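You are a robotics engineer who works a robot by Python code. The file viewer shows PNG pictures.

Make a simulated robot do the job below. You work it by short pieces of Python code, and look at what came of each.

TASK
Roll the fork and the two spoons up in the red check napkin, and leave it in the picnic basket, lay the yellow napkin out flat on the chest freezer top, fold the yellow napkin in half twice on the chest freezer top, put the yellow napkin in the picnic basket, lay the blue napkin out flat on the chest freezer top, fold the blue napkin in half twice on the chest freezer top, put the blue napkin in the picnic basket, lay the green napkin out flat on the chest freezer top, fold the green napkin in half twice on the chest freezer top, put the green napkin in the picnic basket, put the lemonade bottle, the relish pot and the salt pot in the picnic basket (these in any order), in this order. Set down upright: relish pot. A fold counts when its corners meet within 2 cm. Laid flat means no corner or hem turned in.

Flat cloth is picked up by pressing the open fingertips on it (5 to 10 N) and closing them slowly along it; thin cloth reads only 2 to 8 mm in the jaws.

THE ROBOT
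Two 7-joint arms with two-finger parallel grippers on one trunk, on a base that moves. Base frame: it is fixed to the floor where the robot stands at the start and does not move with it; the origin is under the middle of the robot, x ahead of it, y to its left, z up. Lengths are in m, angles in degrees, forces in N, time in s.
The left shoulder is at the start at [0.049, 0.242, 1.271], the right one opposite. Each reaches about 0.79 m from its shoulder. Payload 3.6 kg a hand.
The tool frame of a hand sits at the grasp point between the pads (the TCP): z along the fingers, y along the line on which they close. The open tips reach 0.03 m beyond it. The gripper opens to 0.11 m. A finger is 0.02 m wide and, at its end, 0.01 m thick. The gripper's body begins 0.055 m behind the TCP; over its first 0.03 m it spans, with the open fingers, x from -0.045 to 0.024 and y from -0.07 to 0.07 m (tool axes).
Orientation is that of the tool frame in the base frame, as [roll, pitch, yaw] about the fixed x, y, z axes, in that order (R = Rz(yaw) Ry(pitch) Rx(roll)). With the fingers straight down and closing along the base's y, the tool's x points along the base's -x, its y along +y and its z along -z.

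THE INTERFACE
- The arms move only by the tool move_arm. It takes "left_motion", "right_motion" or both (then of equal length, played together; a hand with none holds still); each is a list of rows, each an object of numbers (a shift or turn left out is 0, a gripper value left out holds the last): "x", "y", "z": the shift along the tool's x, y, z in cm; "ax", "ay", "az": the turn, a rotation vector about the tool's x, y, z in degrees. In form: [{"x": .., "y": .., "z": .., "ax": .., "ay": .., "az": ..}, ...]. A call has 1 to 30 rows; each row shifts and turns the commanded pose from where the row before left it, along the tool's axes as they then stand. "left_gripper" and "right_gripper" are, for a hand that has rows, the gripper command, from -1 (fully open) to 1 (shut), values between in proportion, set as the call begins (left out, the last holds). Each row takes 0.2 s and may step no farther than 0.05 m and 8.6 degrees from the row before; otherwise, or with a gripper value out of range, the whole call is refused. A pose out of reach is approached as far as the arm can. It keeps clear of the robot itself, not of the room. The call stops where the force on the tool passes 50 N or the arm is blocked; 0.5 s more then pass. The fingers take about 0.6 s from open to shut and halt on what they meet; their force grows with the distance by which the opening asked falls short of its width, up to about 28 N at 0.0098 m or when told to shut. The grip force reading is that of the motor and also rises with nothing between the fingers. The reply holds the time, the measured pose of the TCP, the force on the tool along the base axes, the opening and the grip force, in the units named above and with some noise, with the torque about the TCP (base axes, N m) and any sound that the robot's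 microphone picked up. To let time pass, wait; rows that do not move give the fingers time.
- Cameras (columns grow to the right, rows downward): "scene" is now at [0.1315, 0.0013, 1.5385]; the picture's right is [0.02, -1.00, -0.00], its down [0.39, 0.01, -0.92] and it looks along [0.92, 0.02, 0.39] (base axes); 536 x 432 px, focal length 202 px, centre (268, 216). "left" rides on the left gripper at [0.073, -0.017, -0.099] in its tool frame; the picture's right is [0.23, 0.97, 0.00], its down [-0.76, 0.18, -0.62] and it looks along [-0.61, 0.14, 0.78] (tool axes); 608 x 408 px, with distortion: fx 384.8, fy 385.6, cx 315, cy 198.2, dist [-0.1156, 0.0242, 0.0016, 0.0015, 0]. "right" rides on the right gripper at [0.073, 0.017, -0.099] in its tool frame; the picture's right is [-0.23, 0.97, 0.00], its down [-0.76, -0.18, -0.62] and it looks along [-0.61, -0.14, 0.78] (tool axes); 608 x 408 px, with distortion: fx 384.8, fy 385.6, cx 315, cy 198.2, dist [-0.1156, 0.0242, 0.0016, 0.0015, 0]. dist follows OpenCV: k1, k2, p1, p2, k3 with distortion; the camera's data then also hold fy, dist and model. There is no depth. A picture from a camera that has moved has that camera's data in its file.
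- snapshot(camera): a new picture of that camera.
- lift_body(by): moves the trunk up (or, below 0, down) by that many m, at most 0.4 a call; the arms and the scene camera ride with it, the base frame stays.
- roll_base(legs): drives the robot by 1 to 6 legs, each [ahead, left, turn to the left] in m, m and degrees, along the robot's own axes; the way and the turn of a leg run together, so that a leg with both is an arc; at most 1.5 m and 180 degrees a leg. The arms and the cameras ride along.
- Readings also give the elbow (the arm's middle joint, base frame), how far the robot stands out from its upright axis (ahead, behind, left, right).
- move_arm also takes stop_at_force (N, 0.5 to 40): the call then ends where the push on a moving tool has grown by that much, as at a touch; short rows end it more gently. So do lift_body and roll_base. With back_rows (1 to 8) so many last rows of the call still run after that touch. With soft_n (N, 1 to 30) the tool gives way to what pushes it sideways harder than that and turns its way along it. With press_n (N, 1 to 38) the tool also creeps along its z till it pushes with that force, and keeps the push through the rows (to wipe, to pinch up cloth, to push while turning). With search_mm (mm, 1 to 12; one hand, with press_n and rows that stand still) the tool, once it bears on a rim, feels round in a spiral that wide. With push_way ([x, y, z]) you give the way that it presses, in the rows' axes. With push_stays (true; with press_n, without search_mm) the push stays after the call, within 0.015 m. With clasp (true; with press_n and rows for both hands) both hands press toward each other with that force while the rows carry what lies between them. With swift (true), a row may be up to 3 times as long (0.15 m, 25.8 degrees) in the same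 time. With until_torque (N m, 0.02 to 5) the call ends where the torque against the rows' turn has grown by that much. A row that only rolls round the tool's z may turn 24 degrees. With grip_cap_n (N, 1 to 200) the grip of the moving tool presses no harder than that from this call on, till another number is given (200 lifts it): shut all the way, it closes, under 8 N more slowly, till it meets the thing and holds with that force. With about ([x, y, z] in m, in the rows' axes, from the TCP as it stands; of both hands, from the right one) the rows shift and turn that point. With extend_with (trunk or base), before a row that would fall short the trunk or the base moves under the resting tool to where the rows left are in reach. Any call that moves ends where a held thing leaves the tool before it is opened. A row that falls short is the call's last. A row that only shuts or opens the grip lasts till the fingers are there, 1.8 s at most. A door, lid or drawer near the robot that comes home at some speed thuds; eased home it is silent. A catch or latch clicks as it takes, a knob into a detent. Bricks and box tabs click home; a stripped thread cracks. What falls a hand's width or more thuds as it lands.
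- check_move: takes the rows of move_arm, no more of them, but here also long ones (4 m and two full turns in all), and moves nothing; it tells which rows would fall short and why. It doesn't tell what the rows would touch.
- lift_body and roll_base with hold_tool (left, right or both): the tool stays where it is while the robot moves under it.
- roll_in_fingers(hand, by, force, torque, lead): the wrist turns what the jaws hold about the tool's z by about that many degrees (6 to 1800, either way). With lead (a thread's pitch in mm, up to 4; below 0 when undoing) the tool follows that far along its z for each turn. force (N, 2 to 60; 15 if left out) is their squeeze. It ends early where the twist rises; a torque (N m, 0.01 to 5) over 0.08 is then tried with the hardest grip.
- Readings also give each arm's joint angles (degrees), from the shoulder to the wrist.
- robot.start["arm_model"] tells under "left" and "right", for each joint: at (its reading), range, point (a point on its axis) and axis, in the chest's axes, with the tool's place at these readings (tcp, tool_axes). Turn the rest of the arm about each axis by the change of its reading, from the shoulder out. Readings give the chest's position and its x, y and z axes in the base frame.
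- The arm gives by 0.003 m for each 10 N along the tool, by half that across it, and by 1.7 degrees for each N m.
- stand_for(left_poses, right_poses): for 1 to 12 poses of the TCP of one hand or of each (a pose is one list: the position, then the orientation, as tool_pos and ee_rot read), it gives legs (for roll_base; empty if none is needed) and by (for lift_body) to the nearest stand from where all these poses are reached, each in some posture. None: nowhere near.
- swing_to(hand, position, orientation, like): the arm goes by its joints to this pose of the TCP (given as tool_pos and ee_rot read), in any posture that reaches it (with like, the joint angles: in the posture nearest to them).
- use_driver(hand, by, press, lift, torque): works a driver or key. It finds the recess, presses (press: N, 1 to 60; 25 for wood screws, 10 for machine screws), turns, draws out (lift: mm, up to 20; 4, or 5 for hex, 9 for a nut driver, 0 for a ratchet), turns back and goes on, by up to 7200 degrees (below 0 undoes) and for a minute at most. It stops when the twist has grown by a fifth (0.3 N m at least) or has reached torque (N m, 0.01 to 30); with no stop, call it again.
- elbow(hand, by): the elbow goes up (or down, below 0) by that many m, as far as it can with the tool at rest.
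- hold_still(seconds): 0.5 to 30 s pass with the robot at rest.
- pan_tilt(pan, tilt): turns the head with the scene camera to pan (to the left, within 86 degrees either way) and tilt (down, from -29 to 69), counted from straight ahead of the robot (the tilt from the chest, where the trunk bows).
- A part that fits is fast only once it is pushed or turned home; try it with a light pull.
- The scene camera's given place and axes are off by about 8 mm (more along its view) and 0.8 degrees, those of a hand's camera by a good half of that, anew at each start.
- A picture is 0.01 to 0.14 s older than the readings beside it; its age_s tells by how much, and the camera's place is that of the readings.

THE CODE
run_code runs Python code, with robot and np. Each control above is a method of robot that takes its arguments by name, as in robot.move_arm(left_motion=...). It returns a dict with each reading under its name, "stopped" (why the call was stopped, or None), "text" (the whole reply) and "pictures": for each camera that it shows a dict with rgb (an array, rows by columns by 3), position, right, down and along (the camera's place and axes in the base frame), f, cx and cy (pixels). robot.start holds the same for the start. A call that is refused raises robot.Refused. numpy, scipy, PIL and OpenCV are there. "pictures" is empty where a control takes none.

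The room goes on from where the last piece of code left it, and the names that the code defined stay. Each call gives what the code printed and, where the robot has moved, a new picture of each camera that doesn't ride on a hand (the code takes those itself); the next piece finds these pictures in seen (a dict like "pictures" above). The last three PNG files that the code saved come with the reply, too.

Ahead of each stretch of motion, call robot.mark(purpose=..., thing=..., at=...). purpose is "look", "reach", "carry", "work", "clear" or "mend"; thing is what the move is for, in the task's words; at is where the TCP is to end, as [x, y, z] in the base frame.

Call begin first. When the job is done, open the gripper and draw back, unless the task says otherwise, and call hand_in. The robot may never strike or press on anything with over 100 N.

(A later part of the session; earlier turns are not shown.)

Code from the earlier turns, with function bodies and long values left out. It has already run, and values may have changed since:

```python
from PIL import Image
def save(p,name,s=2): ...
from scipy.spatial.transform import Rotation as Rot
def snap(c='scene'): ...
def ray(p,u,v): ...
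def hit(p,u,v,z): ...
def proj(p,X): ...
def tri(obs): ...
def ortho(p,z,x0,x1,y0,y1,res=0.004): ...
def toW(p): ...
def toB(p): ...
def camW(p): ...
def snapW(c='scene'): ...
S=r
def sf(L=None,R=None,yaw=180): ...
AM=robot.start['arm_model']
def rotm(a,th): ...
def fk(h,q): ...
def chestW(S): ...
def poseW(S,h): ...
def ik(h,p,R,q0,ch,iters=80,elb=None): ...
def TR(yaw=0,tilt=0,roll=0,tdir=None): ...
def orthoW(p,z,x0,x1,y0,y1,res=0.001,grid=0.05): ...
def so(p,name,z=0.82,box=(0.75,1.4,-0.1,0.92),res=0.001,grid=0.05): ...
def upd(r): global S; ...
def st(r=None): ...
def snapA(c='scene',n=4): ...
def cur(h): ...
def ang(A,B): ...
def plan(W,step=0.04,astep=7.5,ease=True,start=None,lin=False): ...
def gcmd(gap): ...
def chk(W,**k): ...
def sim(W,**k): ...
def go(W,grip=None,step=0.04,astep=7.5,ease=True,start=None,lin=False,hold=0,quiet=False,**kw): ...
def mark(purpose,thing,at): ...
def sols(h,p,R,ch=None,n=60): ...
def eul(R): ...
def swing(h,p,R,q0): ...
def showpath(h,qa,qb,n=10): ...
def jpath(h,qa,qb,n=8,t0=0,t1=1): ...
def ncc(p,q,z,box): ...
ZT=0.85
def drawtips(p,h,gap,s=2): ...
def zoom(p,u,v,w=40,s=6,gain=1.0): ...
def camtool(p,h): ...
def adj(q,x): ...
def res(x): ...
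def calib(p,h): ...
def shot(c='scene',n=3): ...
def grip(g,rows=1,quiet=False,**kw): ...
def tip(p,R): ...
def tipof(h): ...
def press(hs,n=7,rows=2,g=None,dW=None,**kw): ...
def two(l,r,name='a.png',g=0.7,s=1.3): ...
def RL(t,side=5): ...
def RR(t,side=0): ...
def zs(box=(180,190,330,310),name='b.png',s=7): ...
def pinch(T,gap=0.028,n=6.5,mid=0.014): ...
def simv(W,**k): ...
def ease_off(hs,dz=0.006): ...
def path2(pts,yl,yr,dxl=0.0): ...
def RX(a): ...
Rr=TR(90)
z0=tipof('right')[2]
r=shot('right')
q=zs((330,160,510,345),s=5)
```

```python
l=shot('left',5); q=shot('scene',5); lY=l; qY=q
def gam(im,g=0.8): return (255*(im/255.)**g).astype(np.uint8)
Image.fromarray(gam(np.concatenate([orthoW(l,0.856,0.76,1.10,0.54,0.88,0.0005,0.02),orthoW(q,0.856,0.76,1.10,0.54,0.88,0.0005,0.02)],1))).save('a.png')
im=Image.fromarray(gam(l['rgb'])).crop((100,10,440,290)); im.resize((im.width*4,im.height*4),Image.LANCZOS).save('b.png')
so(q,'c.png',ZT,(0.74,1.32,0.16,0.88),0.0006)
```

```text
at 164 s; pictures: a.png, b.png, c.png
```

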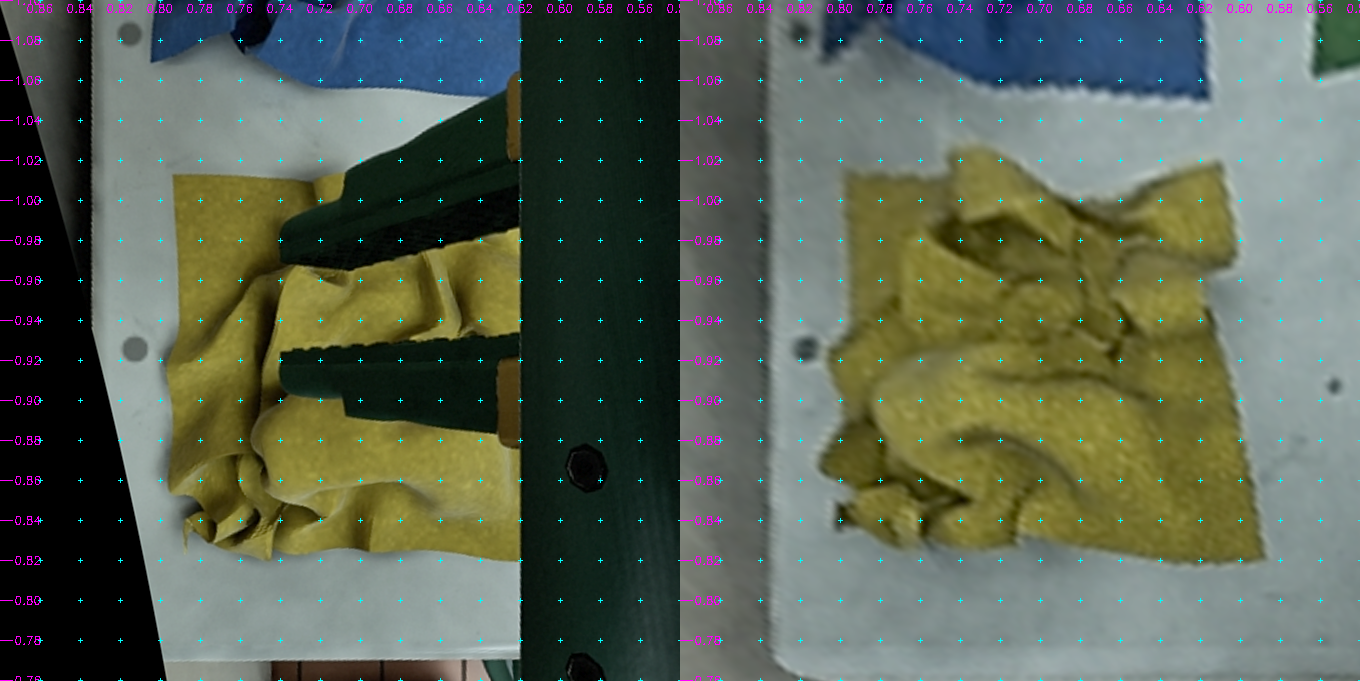

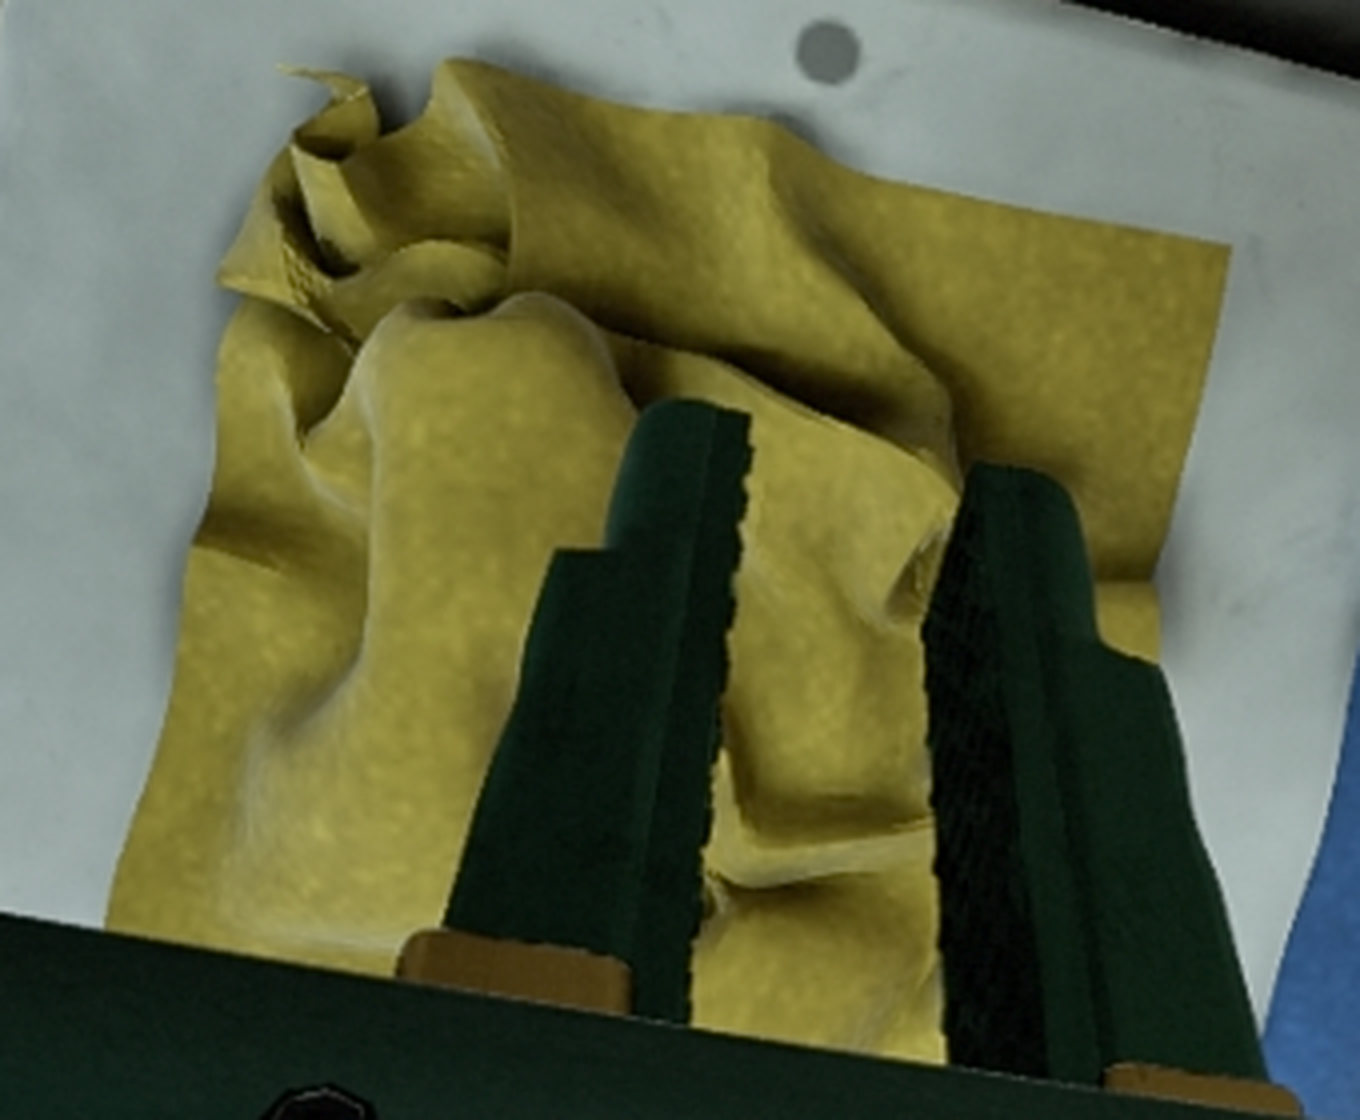

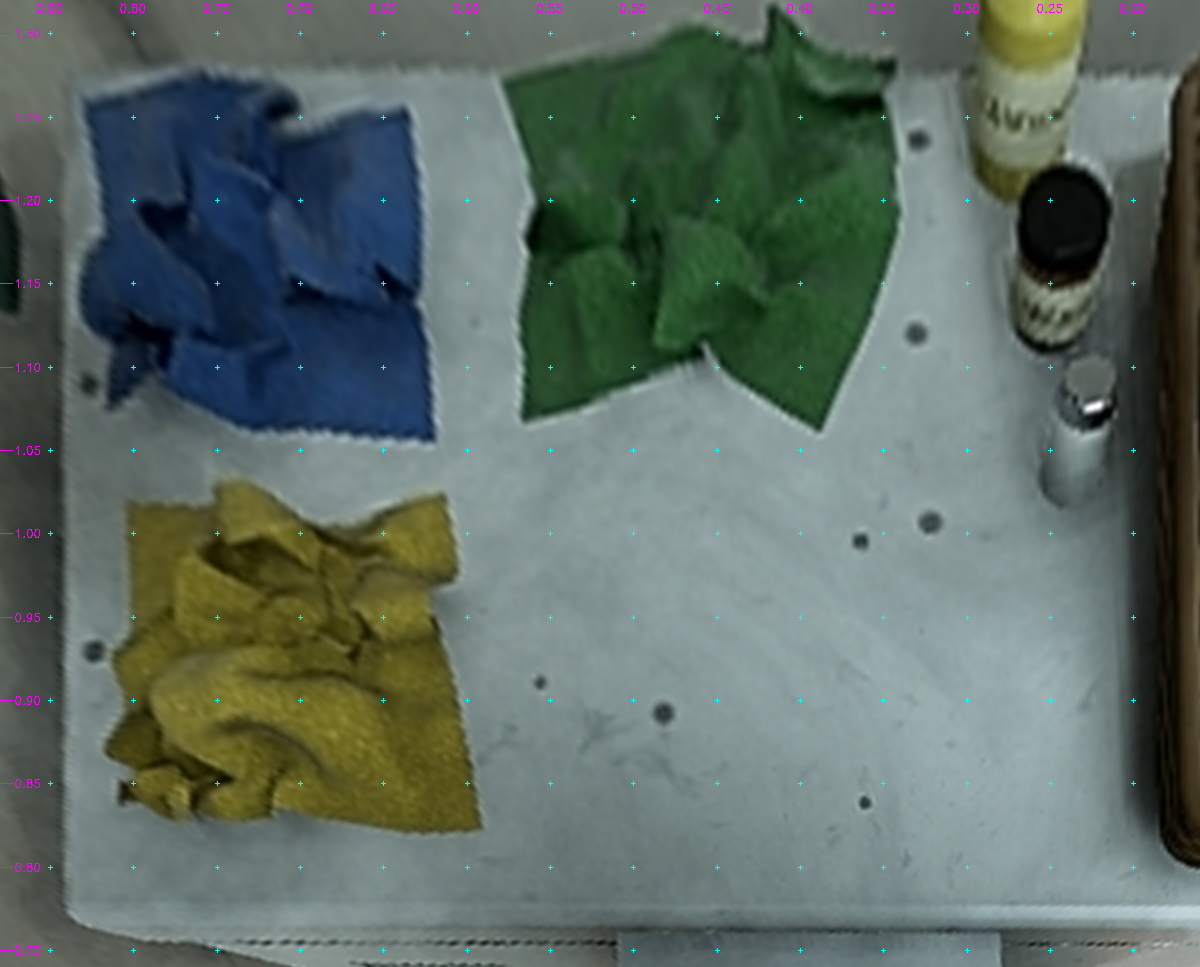

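```python
def calib(p,h,_old=calib):
    if h=='scene':
        q=dict(p); q['position']=p['position']+np.array([-0.001,-0.009,0.0]); return q
    return _old(p,h)
def chest_at(x,y,hd,lift):
    f=0.0325+0.28*(-lift); pit=4.7+45.5*(-lift)
    Rz=Rot.from_euler('z',hd,degrees=True).as_matrix()
    return np.array([x,y,1.2727+lift])+Rz@np.array([f,0,0]), Rz@Rot.from_euler('y',pit,degrees=True).as_matrix()
QN={'left':np.array([97,50,-105,110,110,-100,0.]),'right':np.array([90,5,-95,90,110,-100,30.])}
def feas(h,tp,R,ch):
    q0=QN[h].copy()
    yaw=np.degrees(np.arctan2(-R[1,0],-R[0,0])); q0[6]=np.clip((83+yaw) if h=='left' else (110-yaw),-165,165)
    q,e,pts=ik(h,tip(tp,R),R,q0,ch,iters=120); rg=np.array(AM[h]['range']); mg=np.minimum(q-rg[:,0],rg[:,1]-q)
    return ('ok ' if e<1e-3 else 'NO ')+'j%d:%2d'%(mg.argmin()+1,mg.min())+(' E%.2f,%.2f'%tuple(pts[3][:2]) if h=='left' else '')
KP=[('a','right',(0.835,0.60,0.852),TR(90)),('a15','right',(0.835,0.60,0.852),TR(90,15)),('bL','left',(0.80,0.54,0.852),TR(-90)),('bR','right',(0.80,0.30,0.852),TR(90)),
('cL','left',(1.05,0.54,1.14),RL(45,0)),('cR','right',(1.05,0.30,1.14),RR(45)),('dL','left',(1.03,0.54,0.852),TR(-90)),('dR','right',(1.03,0.30,0.852),TR(90)),
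('eL','left',(0.81,0.54,0.86),RL(35,0)),('eR','right',(0.81,0.30,0.86),RR(35)),('f','right',(0.85,0.54,0.852),TR(0)),('g','left',(1.07,0.62,0.852),TR(-90)),('hR','right',(1.075,0.385,0.852),TR(90))]
for b in [(0.479,0.296,0,-0.1),(0.47,0.29,15,-0.1),(0.46,0.28,25,-0.1),(0.43,0.26,20,-0.2),(0.47,0.26,20,-0.2),(0.33,0.20,20,-0.1)]:
    ch=chest_at(*b); print(b); print('   ',' | '.join(n+' '+feas(h,p,R,ch) for n,h,p,R in KP))
```

```text
(0.479, 0.296, 0, -0.1)
    a NO j2: 2 | a15 NO j2: 2 | bL ok j4: 3 E0.72,0.81 | bR ok j4:25 | cL ok j4:25 E0.75,0.78 | cR ok j2:35 | dL ok j3:48 E0.81,0.72 | dR ok j2:26 | eL NO j4: 2 E0.66,0.83 | eR ok j4:13 | f NO j2: 2 | g ok j5:47 E0.81,0.72 | hR NO j2: 2
(0.47, 0.29, 15, -0.1)
    a NO j2: 2 | a15 ok j2: 8 | bL ok j4:19 E0.67,0.79 | bR ok j4:14 | cL ok j4:43 E0.71,0.75 | cR ok j4:31 | dL ok j2:35 E0.77,0.66 | dR ok j2:50 | eL NO j4: 2 E0.62,0.82 | eR ok j4: 5 | f ok j2: 8 | g ok j4:22 E0.78,0.62 | hR ok j2:29
(0.46, 0.28, 25, -0.1)
    a ok j2: 8 | a15 ok j2:20 | bL ok j4:31 E0.63,0.77 | bR ok j4: 8 | cL ok j2:39 E0.68,0.72 | cR ok j4:24 | dL NO j2: 6 E0.74,0.52 | dR ok j4:51 | eL ok j4: 9 E0.57,0.80 | eR NO j4: 2 | f ok j2:21 | g NO j2:13 E0.74,0.56 | hR ok j2:46
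(0.43, 0.26, 20, -0.2)
    a NO j2: 2 | a15 ok j2:11 | bL ok j4:24 E0.63,0.78 | bR ok j4:11 | cL ok j2:43 E0.69,0.70 | cR ok j1:32 | dL ok j2:24 E0.75,0.61 | dR ok j5:38 | eL NO j4: 2 E0.58,0.81 | eR NO j4: 2 | f ok j2:12 | g NO j4:14 E0.76,0.55 | hR ok j2:35
(0.47, 0.26, 20, -0.2)
    a NO j2: 2 | a15 ok j2:10 | bL ok j4:15 E0.65,0.79 | bR ok j4: 6 | cL ok j1:45 E0.70,0.72 | cR ok j1:28 | dL ok j2:34 E0.77,0.66 | dR ok j5:37 | eL NO j4: 2 E0.59,0.82 | eR NO j4: 2 | f ok j2:11 | g ok j2:29 E0.78,0.64 | hR ok j5:38
(0.33, 0.2, 20, -0.1)
    a NO j2: 5 | a15 NO j2: 4 | bL ok j5:50 E0.55,0.67 | bR ok j2:45 | cL ok j2:26 E0.61,0.55 | cR ok j2:41 | dL NO j4:14 E0.63,0.47 | dR NO j4:16 | eL ok j4:34 E0.47,0.72 | eR ok j4:31 | f NO j2: 5 | g NO j4:14 E0.63,0.50 | hR NO j4:16
at 164 s; pictures: none, as the robot has not moved
```

```python
ch=chest_at(0.479,0.296,17,-0.1)
for t in (0,8,12): print(t,feas('right',(0.836,0.598,0.852),TR(90,t),ch))
q=np.array(S['left_joint angles']); p,R=cur('left')
for hd in np.linspace(0,17,6):
    q,e,pts=ik('left',p,R,q,chest_at(0.479,0.296,hd,-0.1)); print(round(hd),round(e,4),q.round(),pts[3].round(3))
mark('reach','yellow napkin',(0.978,0.243,1.03))
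upd(robot.roll_base(legs=[[0,0,17]],hold_tool='left')); st()
```

```text
0 NO j2: 2
8 ok j2: 6
12 ok j2:10
0 0.0001 [ 122.   58. -115.  114.  130. -139.   14.] [0.735 0.79  1.229]
3 0.0 [ 119.   53. -113.  111.  129. -137.   12.] [0.732 0.786 1.232]
7 0.0 [ 117.   47. -111.  107.  128. -136.   10.] [0.727 0.781 1.232]
10 0.0 [ 115.   42. -109.  104.  127. -135.    8.] [0.722 0.775 1.231]
14 0.0 [ 114.   36. -107.  100.  126. -135.    6.] [0.715 0.769 1.228]
17 0.0 [ 112.   31. -105.   95.  125. -134.    3.] [0.709 0.762 1.225]
t 166.7 stopped None | base [0.4864 0.2987] 17.6 chest [0.5371 0.3142 1.1727] pitch 9.3 out [0.6, 0.32, 0.44, 0.51]
  left [0.9312 0.6893 1.0301] z [-0.    0.57 -0.82] y [ 1.  0. -0.] F [-0.   0.4 -0.1] gap 0.0197 g 0.0 elb [0.71 0.76 1.23] q [ 113   30 -106   95  125 -133    2]
  right [0.9784 0.2426 1.0294] z [-0.01 -0.   -1.  ] y [-0.99 -0.12  0.01] F [-0.1  0.2 -0.5] gap 0.0754 g 0.1 elb [ 0.91 -0.04  1.19] q [ 105   47  -87  111  135 -117   25]
at 167 s; pictures: scene
```

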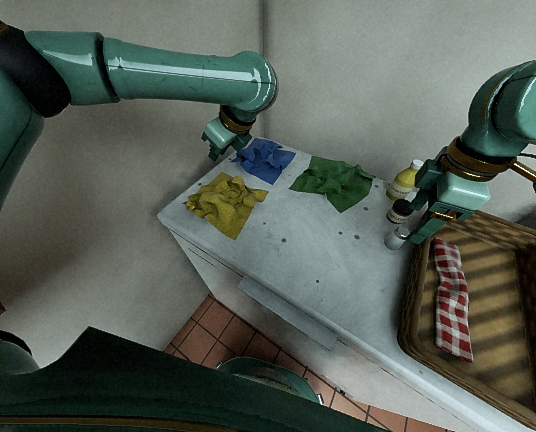

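```python
upd(robot.pan_tilt(pan=-4,tilt=52))
Ra=TR(90,9)
W={'right':[(tip((0.90,0.45,0.96),Ra),Ra),(tip((0.836,0.592,0.895),Ra),Ra)],'left':[((0.96,0.71,1.05),None),((0.97,0.72,1.06),TR(-90,30,tdir=90))]}
simv(W); t=chk(W)
mark('reach','yellow napkin',(0.836,0.595,0.882))
if 'every' in t: go(W,grip={'right':0.024,'left':0.08})
r=shot('right'); l=shot('left')
Image.fromarray(gam(np.concatenate([orthoW(r,0.852,0.76,0.96,0.52,0.76,0.0003,0.02),orthoW(l,0.856,0.76,1.16,0.48,0.88,0.0006,0.02)[:667]],1))).save('a.png')
```

```text
right err 0.0 q [ 91. -13. -91.  74. 108. -95.  43.] elb [0.88 0.27 1.13] maxY 0.272 minZ 1.125 margin j2 10
left err 0.0002 q [ 111.   29.  -98.   80.  123. -133.  -12.] elb [0.71 0.76 1.22] maxY 0.759 minZ 1.224 margin j6 30
rows 11 | every row is in reach
  >> ["left joints allow a turn about the tool's z of: [180.0, -200.0]", "right joints allow a turn about the tool's z of: [150.0, -220.0]", 'stops so far: 1']
t 170.6 stopped None | base [0.4864 0.2986] 17.6 chest [0.5371 0.3142 1.1731] pitch 9.2 out [0.65, 0.32, 0.44, 0.31]
  left [0.9701 0.7198 1.0605] z [ 0.    0.5  -0.86] y [1. 0. 0.] F [-0.   0.3 -0.2] gap 0.0802 g 0.1 elb [0.71 0.76 1.23] q [ 111   29  -99   81  124 -132  -11]
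  right [0.8354 0.5872 0.9247] z [-0.    0.15 -0.99] y [-1.  0.  0.] F [-0.3  0.1  0. ] gap 0.0246 g 0.1 elb [0.88 0.27 1.13] q [ 91 -13 -92  74 109 -95  43]
at 171 s; pictures: scene, a.png
```

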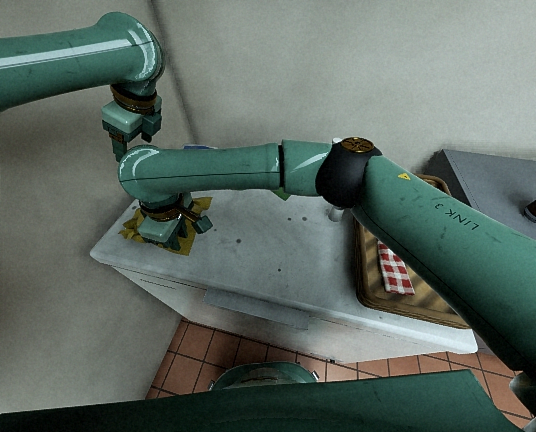

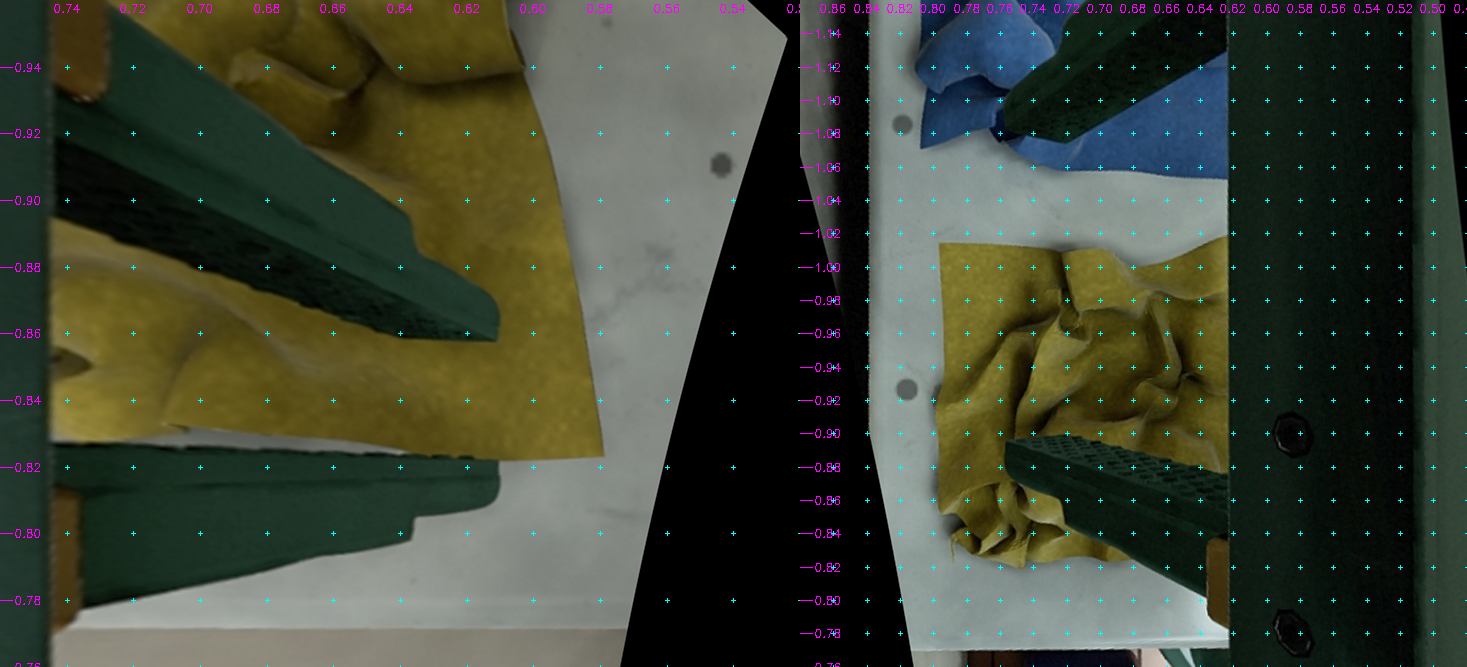

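```python
def pinch(T,gap=0.024,n=6.5,dW=None,dz=0.0):
    W={}
    for h,(xy,R) in T.items():
        zc=0.8545+(0.0015 if h=='left' else 0)+0.01*abs(R[2,0])+dz
        W[h]=[(tip((*xy,zc+0.016),R),R),(tip((*xy,zc),R),R)]
    go(W,grip={h:gap for h in T},step=0.018,quiet=True)
    press(list(T),n,rows=3)
    press(list(T),n,rows=1 if dW is None else 3,g=0.0,grip_cap_n=28,dW=dW)
    ease_off(list(T))
_go=go
def go(*a,**k):
    import io,contextlib
    b=io.StringIO()
    with contextlib.redirect_stdout(b): r=_go(*a,**k)
    for ln in b.getvalue().splitlines():
        if ln.startswith('  >>'):
            it=[x for x in eval(ln[5:]) if 'joints allow' not in x and 'stops so far' not in x]
            if it: print('  >>',it)
        else: print(ln)
    return r
pinch({'right':((0.840,0.594),Ra)})
r=shot('right'); save(r,'a.png',2)
```

```text
press [('right', array([0.8406, 0.5953, 0.8531]), array([-0.8, -0.7,  6.6]), 0.0246, 0.1)] None 172.7
press [('right', array([0.8403, 0.5957, 0.8531]), array([-0.9, -0.7,  6.5]), 0.0, 21.9)] None 173.9
eased [('right', array([0.8406, 0.595 , 0.8562]), 0.0, 21.9)]
at 175 s; pictures: scene, a.png
```

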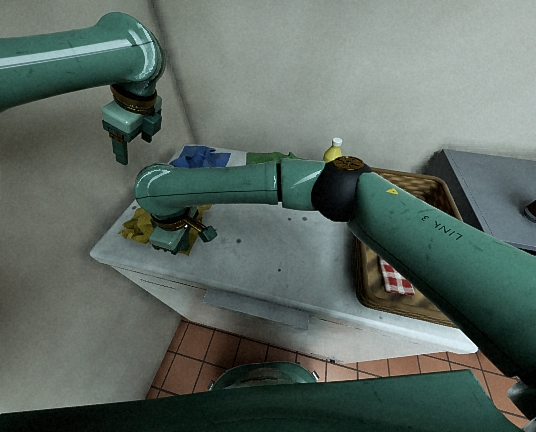

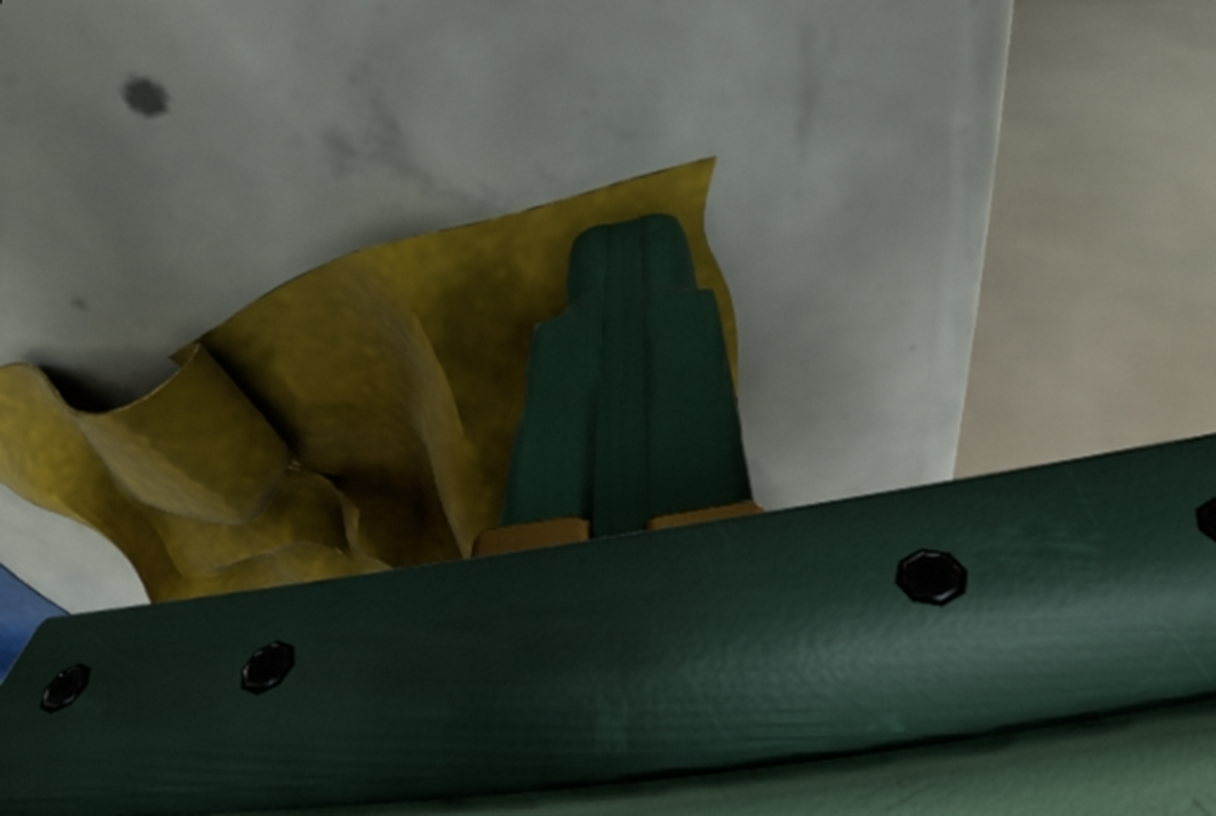

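```python
for tl in (0,2,3,4):
    Ra=TR(90,tl); W={'right':[(tip((0.845,0.592,0.866),Ra),Ra),(tip((0.845,0.592,0.8545),Ra),Ra)]}
    simv(W); t=chk(W)
    if 'every' in t: break
def pinch(T,gap=0.03,n=7,dW=None,dz=0.0,hover=0.016,steps=(0.016,)):
    W={}
    for h,(xy,R) in T.items():
        zc=0.8545+(0.0015 if h=='left' else 0)+0.01*abs(R[2,0])+dz
        W[h]=[(tip((*xy,zc+hover),R),R),(tip((*xy,zc),R),R)]
    go(W,grip={h:gap for h in T},step=0.015,quiet=True)
    press(list(T),n,rows=3)
    for g in steps: press(list(T),n,rows=3,g=g,grip_cap_n=28,dW=dW)
    press(list(T),n,rows=3,g=0.0,dW=dW)
    ease_off(list(T))
mark('mend','yellow napkin',(0.845,0.592,0.882))
go({'right':[(cur('right')[0]+[0.002,0,0.012],None)]},quiet=True)
pinch({'right':((0.845,0.592),Ra)},hover=0.012)
r=shot('right'); save(r,'a.png',2)
```

```text
right err 0.0003 q [  88.  -21.  -95.   57.  112. -100.   37.] elb [0.85 0.3  1.11] maxY 0.305 minZ 1.110 margin j2 2
rows 3 | every row is in reach
press [('right', array([0.8446, 0.5923, 0.8515]), array([ 0.7,  0.3, 10. ]), 0.0298, 0.0)] None 177.4
press [('right', array([0.8446, 0.5924, 0.8515]), array([-0.4, -0.2,  8.1]), 0.0168, 2.3)] None 178.6
press [('right', array([0.8449, 0.5927, 0.8515]), array([-1. , -0.9,  6.4]), 0.0084, 27.3)] None 179.8
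eased [('right', array([0.8448, 0.592 , 0.8543]), 0.0019, 9.2)]
at 181 s; pictures: scene, a.png
```

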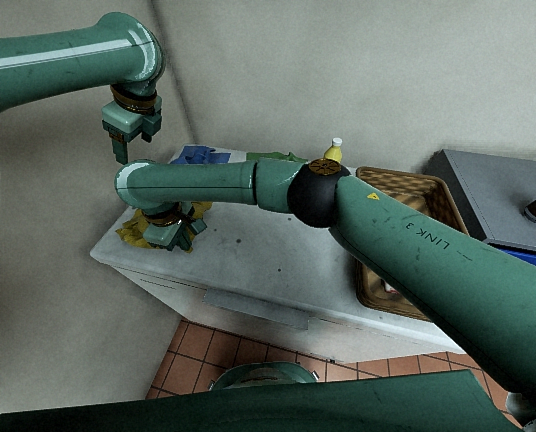

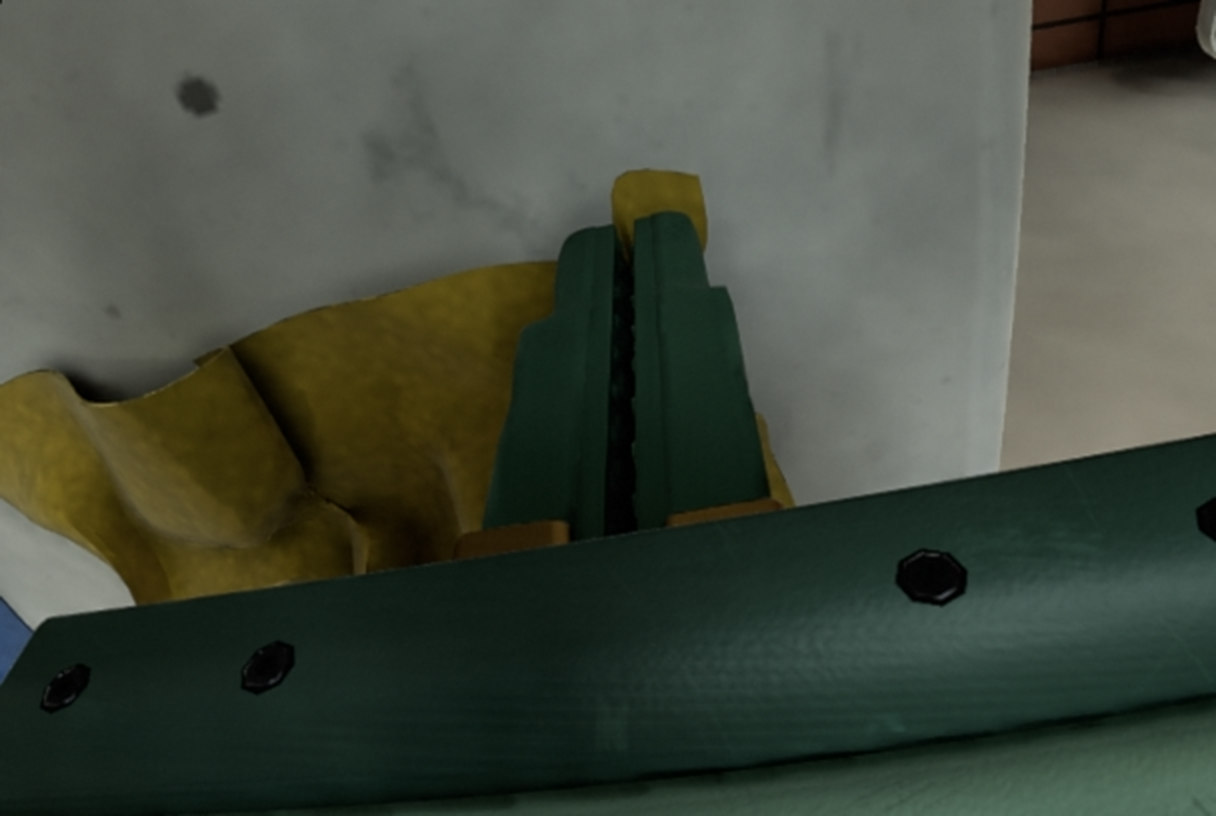

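```python
W={'right':[(tip((0.846,0.56,0.872),RR(0)),RR(0)),(tip((0.855,0.42,0.88),RR(0)),RR(0)),(tip((0.86,0.28,0.875),RR(0)),RR(0))],
   'left':[((0.96,0.715,1.06),None),((0.92,0.66,1.03),TR(-90,18,tdir=90)),((0.88,0.575,0.98),TR(-90,6,tdir=90))]}
simv(W); t=chk(W)
mark('carry','yellow napkin',W['right'][-1][0])
if 'every' in t: go(W,step=0.03,grip={'right':0.0,'left':0.04})
r=shot('right'); l=shot('left'); two(l,r,'c.png')
Image.fromarray(gam(orthoW(l,0.86,0.76,1.10,0.36,0.68,0.0004,0.02))).save('a.png')
q=zs((150,170,330,300))
```

```text
right err 0.0 q [  92.   39.  -99.  129.  108. -100.   50.] elb [0.93 0.   1.13] maxY 0.289 minZ 1.118 margin j2 6
left err 0.0001 q [ 102.   35.  -94.  109.  125. -113.    3.] elb [0.7  0.78 1.18] maxY 0.782 minZ 1.183 margin j6 31
rows 9 | every row is in reach
t 183.4 stopped None | base [0.4864 0.2987] 17.6 chest [0.5373 0.3143 1.1727] pitch 9.3 out [0.52, 0.32, 0.46, 0.48]
  left [0.8797 0.5744 0.9803] z [-0.   0.1 -1. ] y [ 1. -0. -0.] F [ 0.2  0.2 -0.2] gap 0.0403 g 0.1 elb [0.7  0.78 1.18] q [ 103   35  -94  109  125 -112    3]
  right [0.8596 0.2798 0.9045] z [ 0.    0.01 -1.  ] y [-1.  0. -0.] F [-0.2  0.6 -0.2] gap 0.0019 g 9.0 elb [ 0.93 -0.    1.14] q [ 93  39 -99 130 108 -99  50]
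at 183 s; pictures: scene, c.png, a.png, b.png
```

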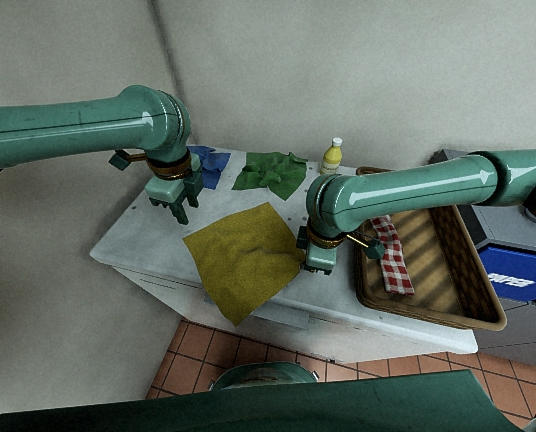

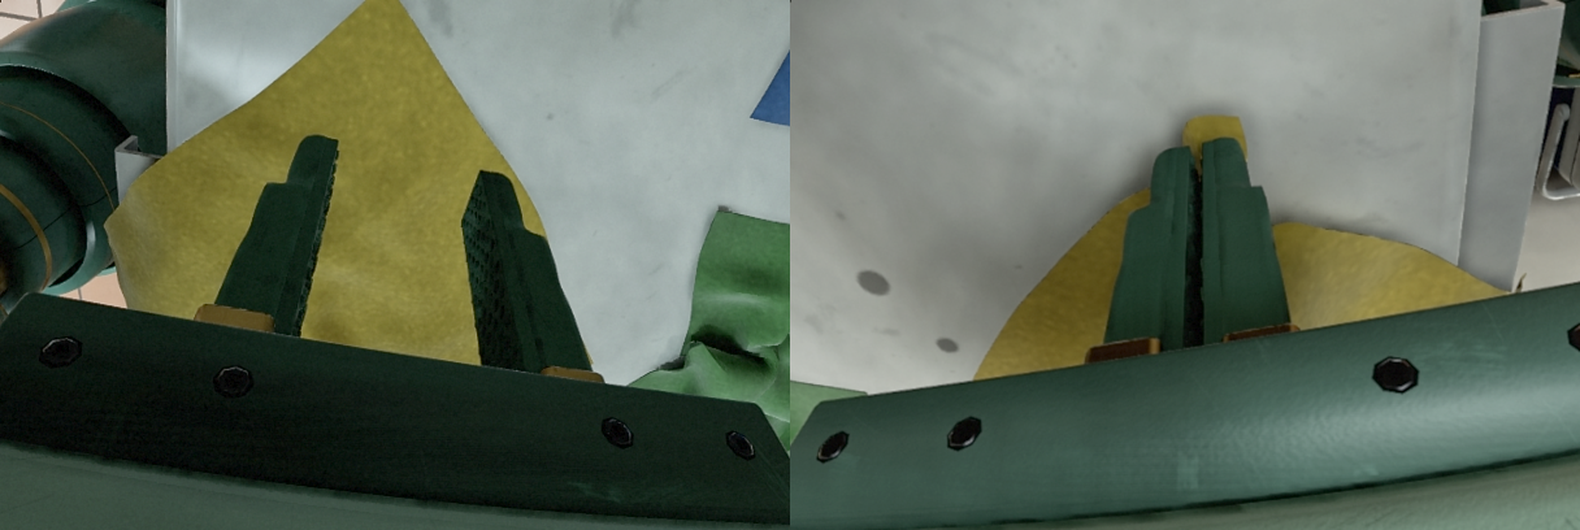

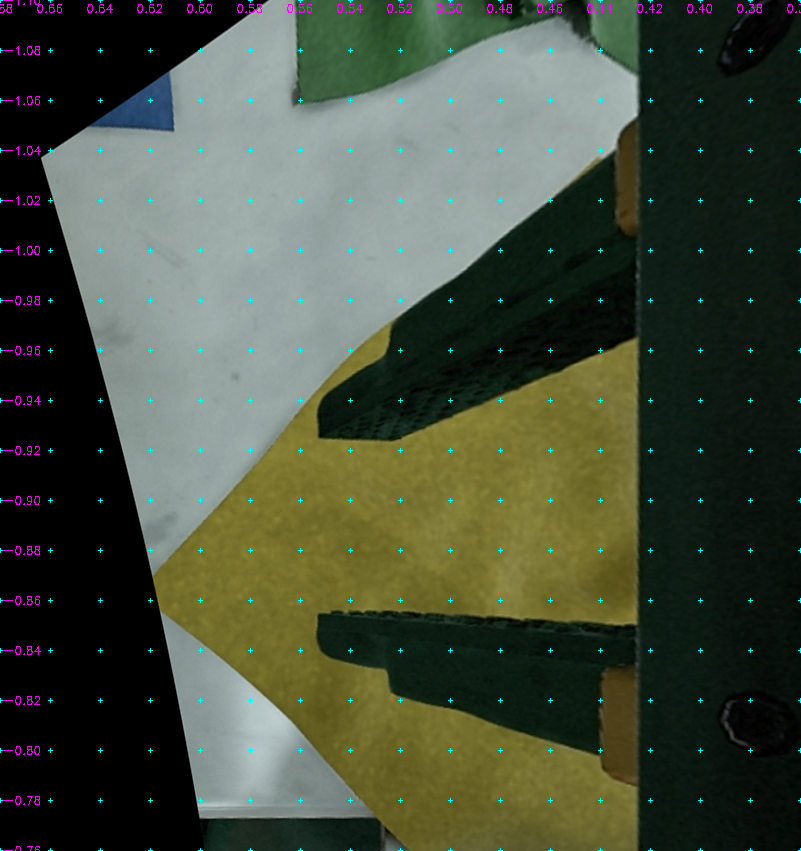

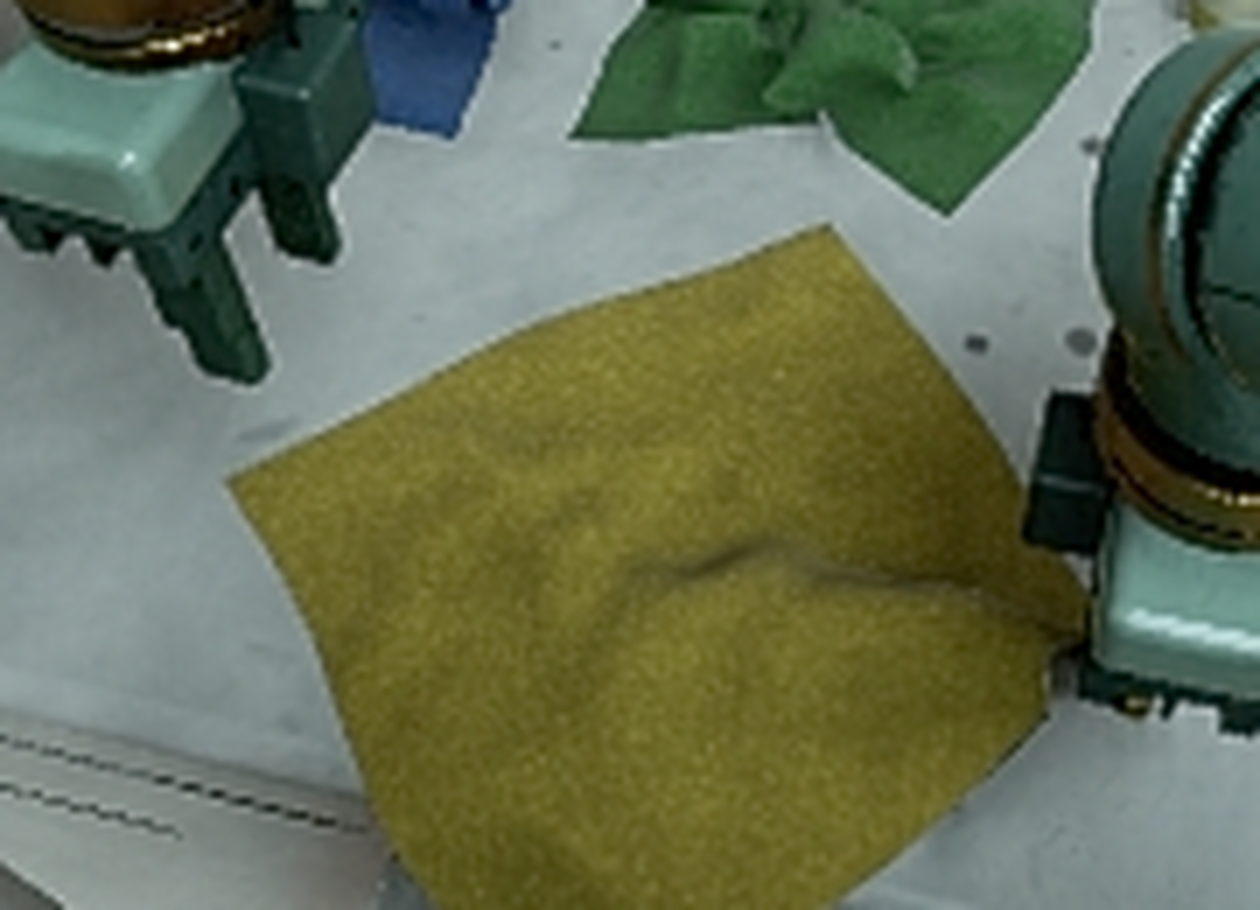

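```python
W={'right':[(tip((0.93,0.283,0.866),TR(108)),TR(108)),(tip((0.995,0.295,0.862),TR(126)),TR(126))]}
simv(W); t=chk(W)
mark('carry','yellow napkin',(1.026,0.305,0.883))
if 'every' in t: go(W,step=0.018)
r=shot('right'); l=shot('left'); two(l,r,'c.png')
q=shot('scene',4); so(q,'a.png',0.852,(0.66,1.16,0.16,0.70),0.0006)
```

```text
right err 0.0 q [  87.   36.  -90.  100.  111. -102.  -12.] elb [0.93 0.02 1.11] maxY 0.015 minZ 1.114 margin j4 17
rows 6 | every row is in reach
t 185.5 stopped None | base [0.4864 0.2987] 17.6 chest [0.5373 0.3141 1.1727] pitch 9.3 out [0.55, 0.32, 0.46, 0.46]
  left [0.8804 0.5748 0.9808] z [-0.   0.1 -1. ] y [ 1. -0. -0.] F [ 0.4  0.4 -0.3] gap 0.0403 g 0.1 elb [0.7  0.78 1.18] q [ 103   35  -94  109  125 -112    3]
  right [0.9951 0.2944 0.8919] z [-0.01 -0.01 -1.  ] y [-0.81 -0.59  0.01] F [-0.3 -0.2 -0.6] gap 0.0019 g 8.9 elb [0.93 0.02 1.12] q [  88   36  -90  100  112 -102  -12]
at 186 s; pictures: scene, c.png, a.png
```

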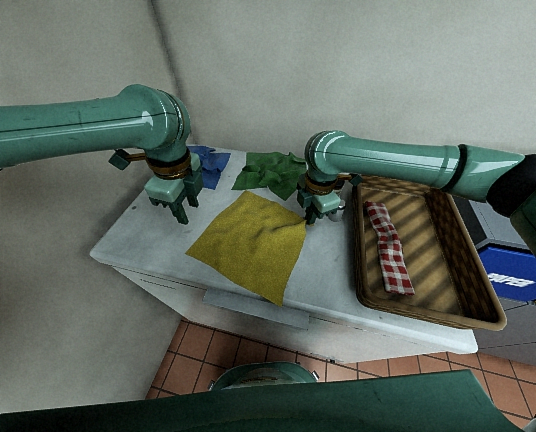

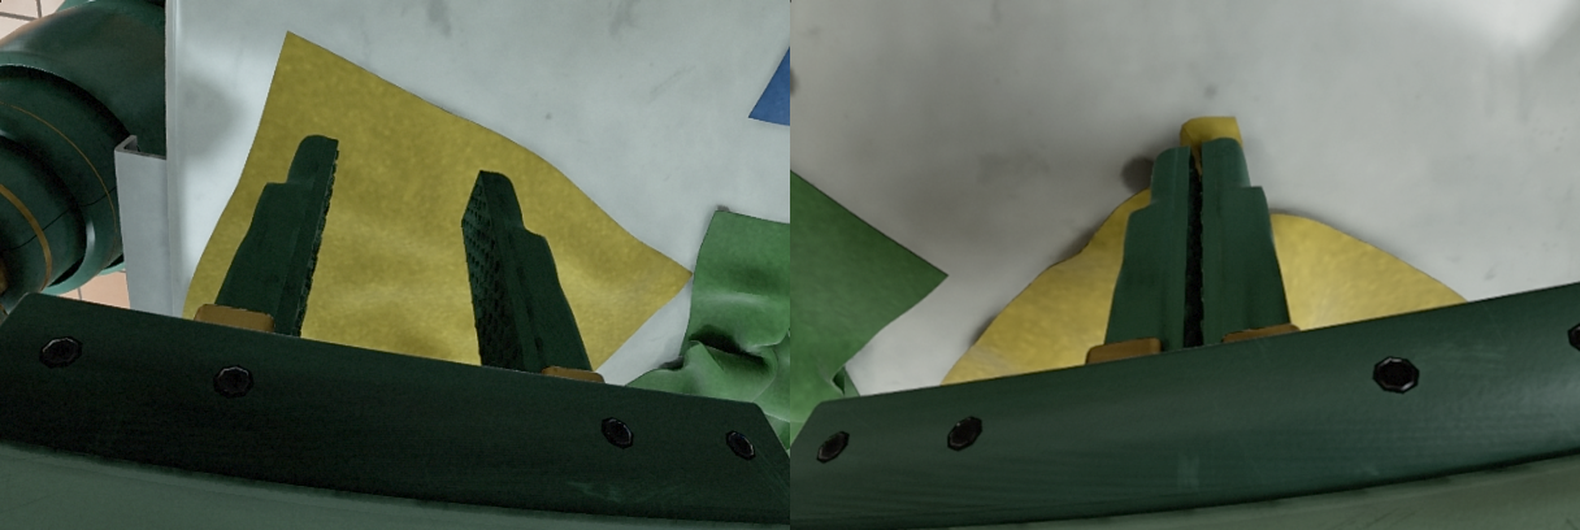

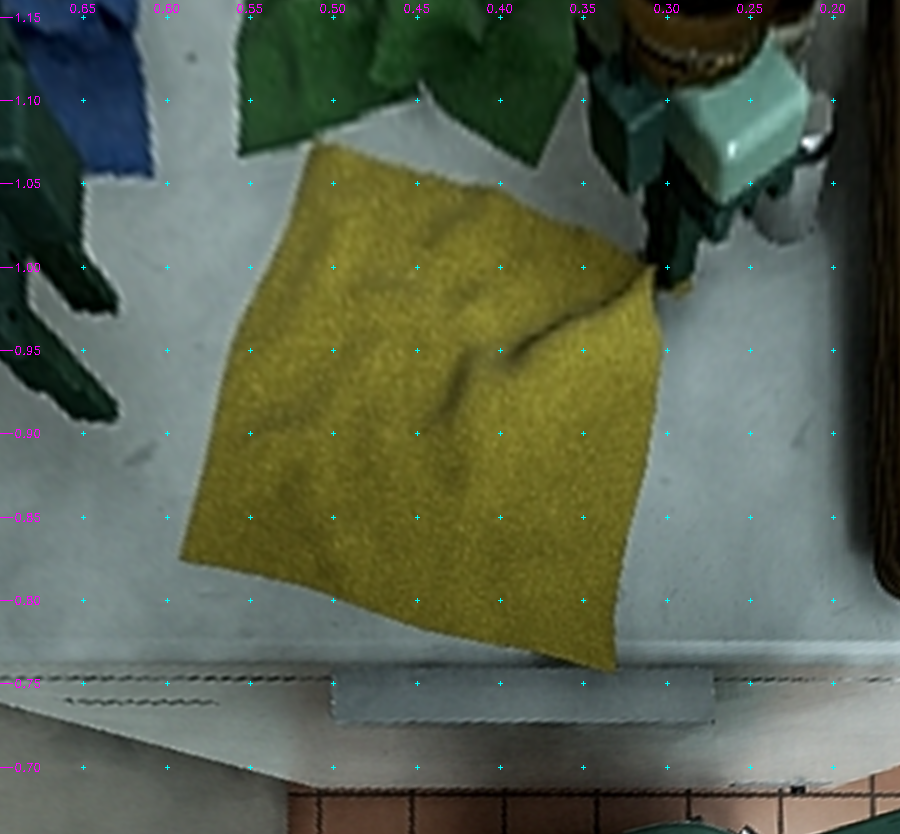

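```python
go({'right':[(tip((1.029,0.320,0.857),TR(138)),TR(138))]},step=0.015)
r=shot('right'); l=shot('left'); two(l,r,'c.png')
q=shot('scene',4); so(q,'a.png',0.852,(0.66,1.16,0.16,0.70),0.0006)
```

```text
t 186.7 stopped None | base [0.4864 0.2986] 17.6 chest [0.5372 0.314  1.1727] pitch 9.3 out [0.59, 0.32, 0.46, 0.44]
  left [0.8804 0.5748 0.9808] z [-0.   0.1 -1. ] y [ 1. -0. -0.] F [ 0.5  0.5 -0.2] gap 0.0403 g 0.1 elb [0.7  0.78 1.18] q [ 103   35  -94  109  125 -112    3]
  right [1.0292 0.3203 0.8868] z [ 0.01  0.   -1.  ] y [-0.67 -0.74 -0.01] F [-0.3  0.2  0.4] gap 0.0019 g 8.7 elb [0.93 0.05 1.1 ] q [  86   30  -88   89  110 -103  -29]
at 187 s; pictures: scene, c.png, a.png
```

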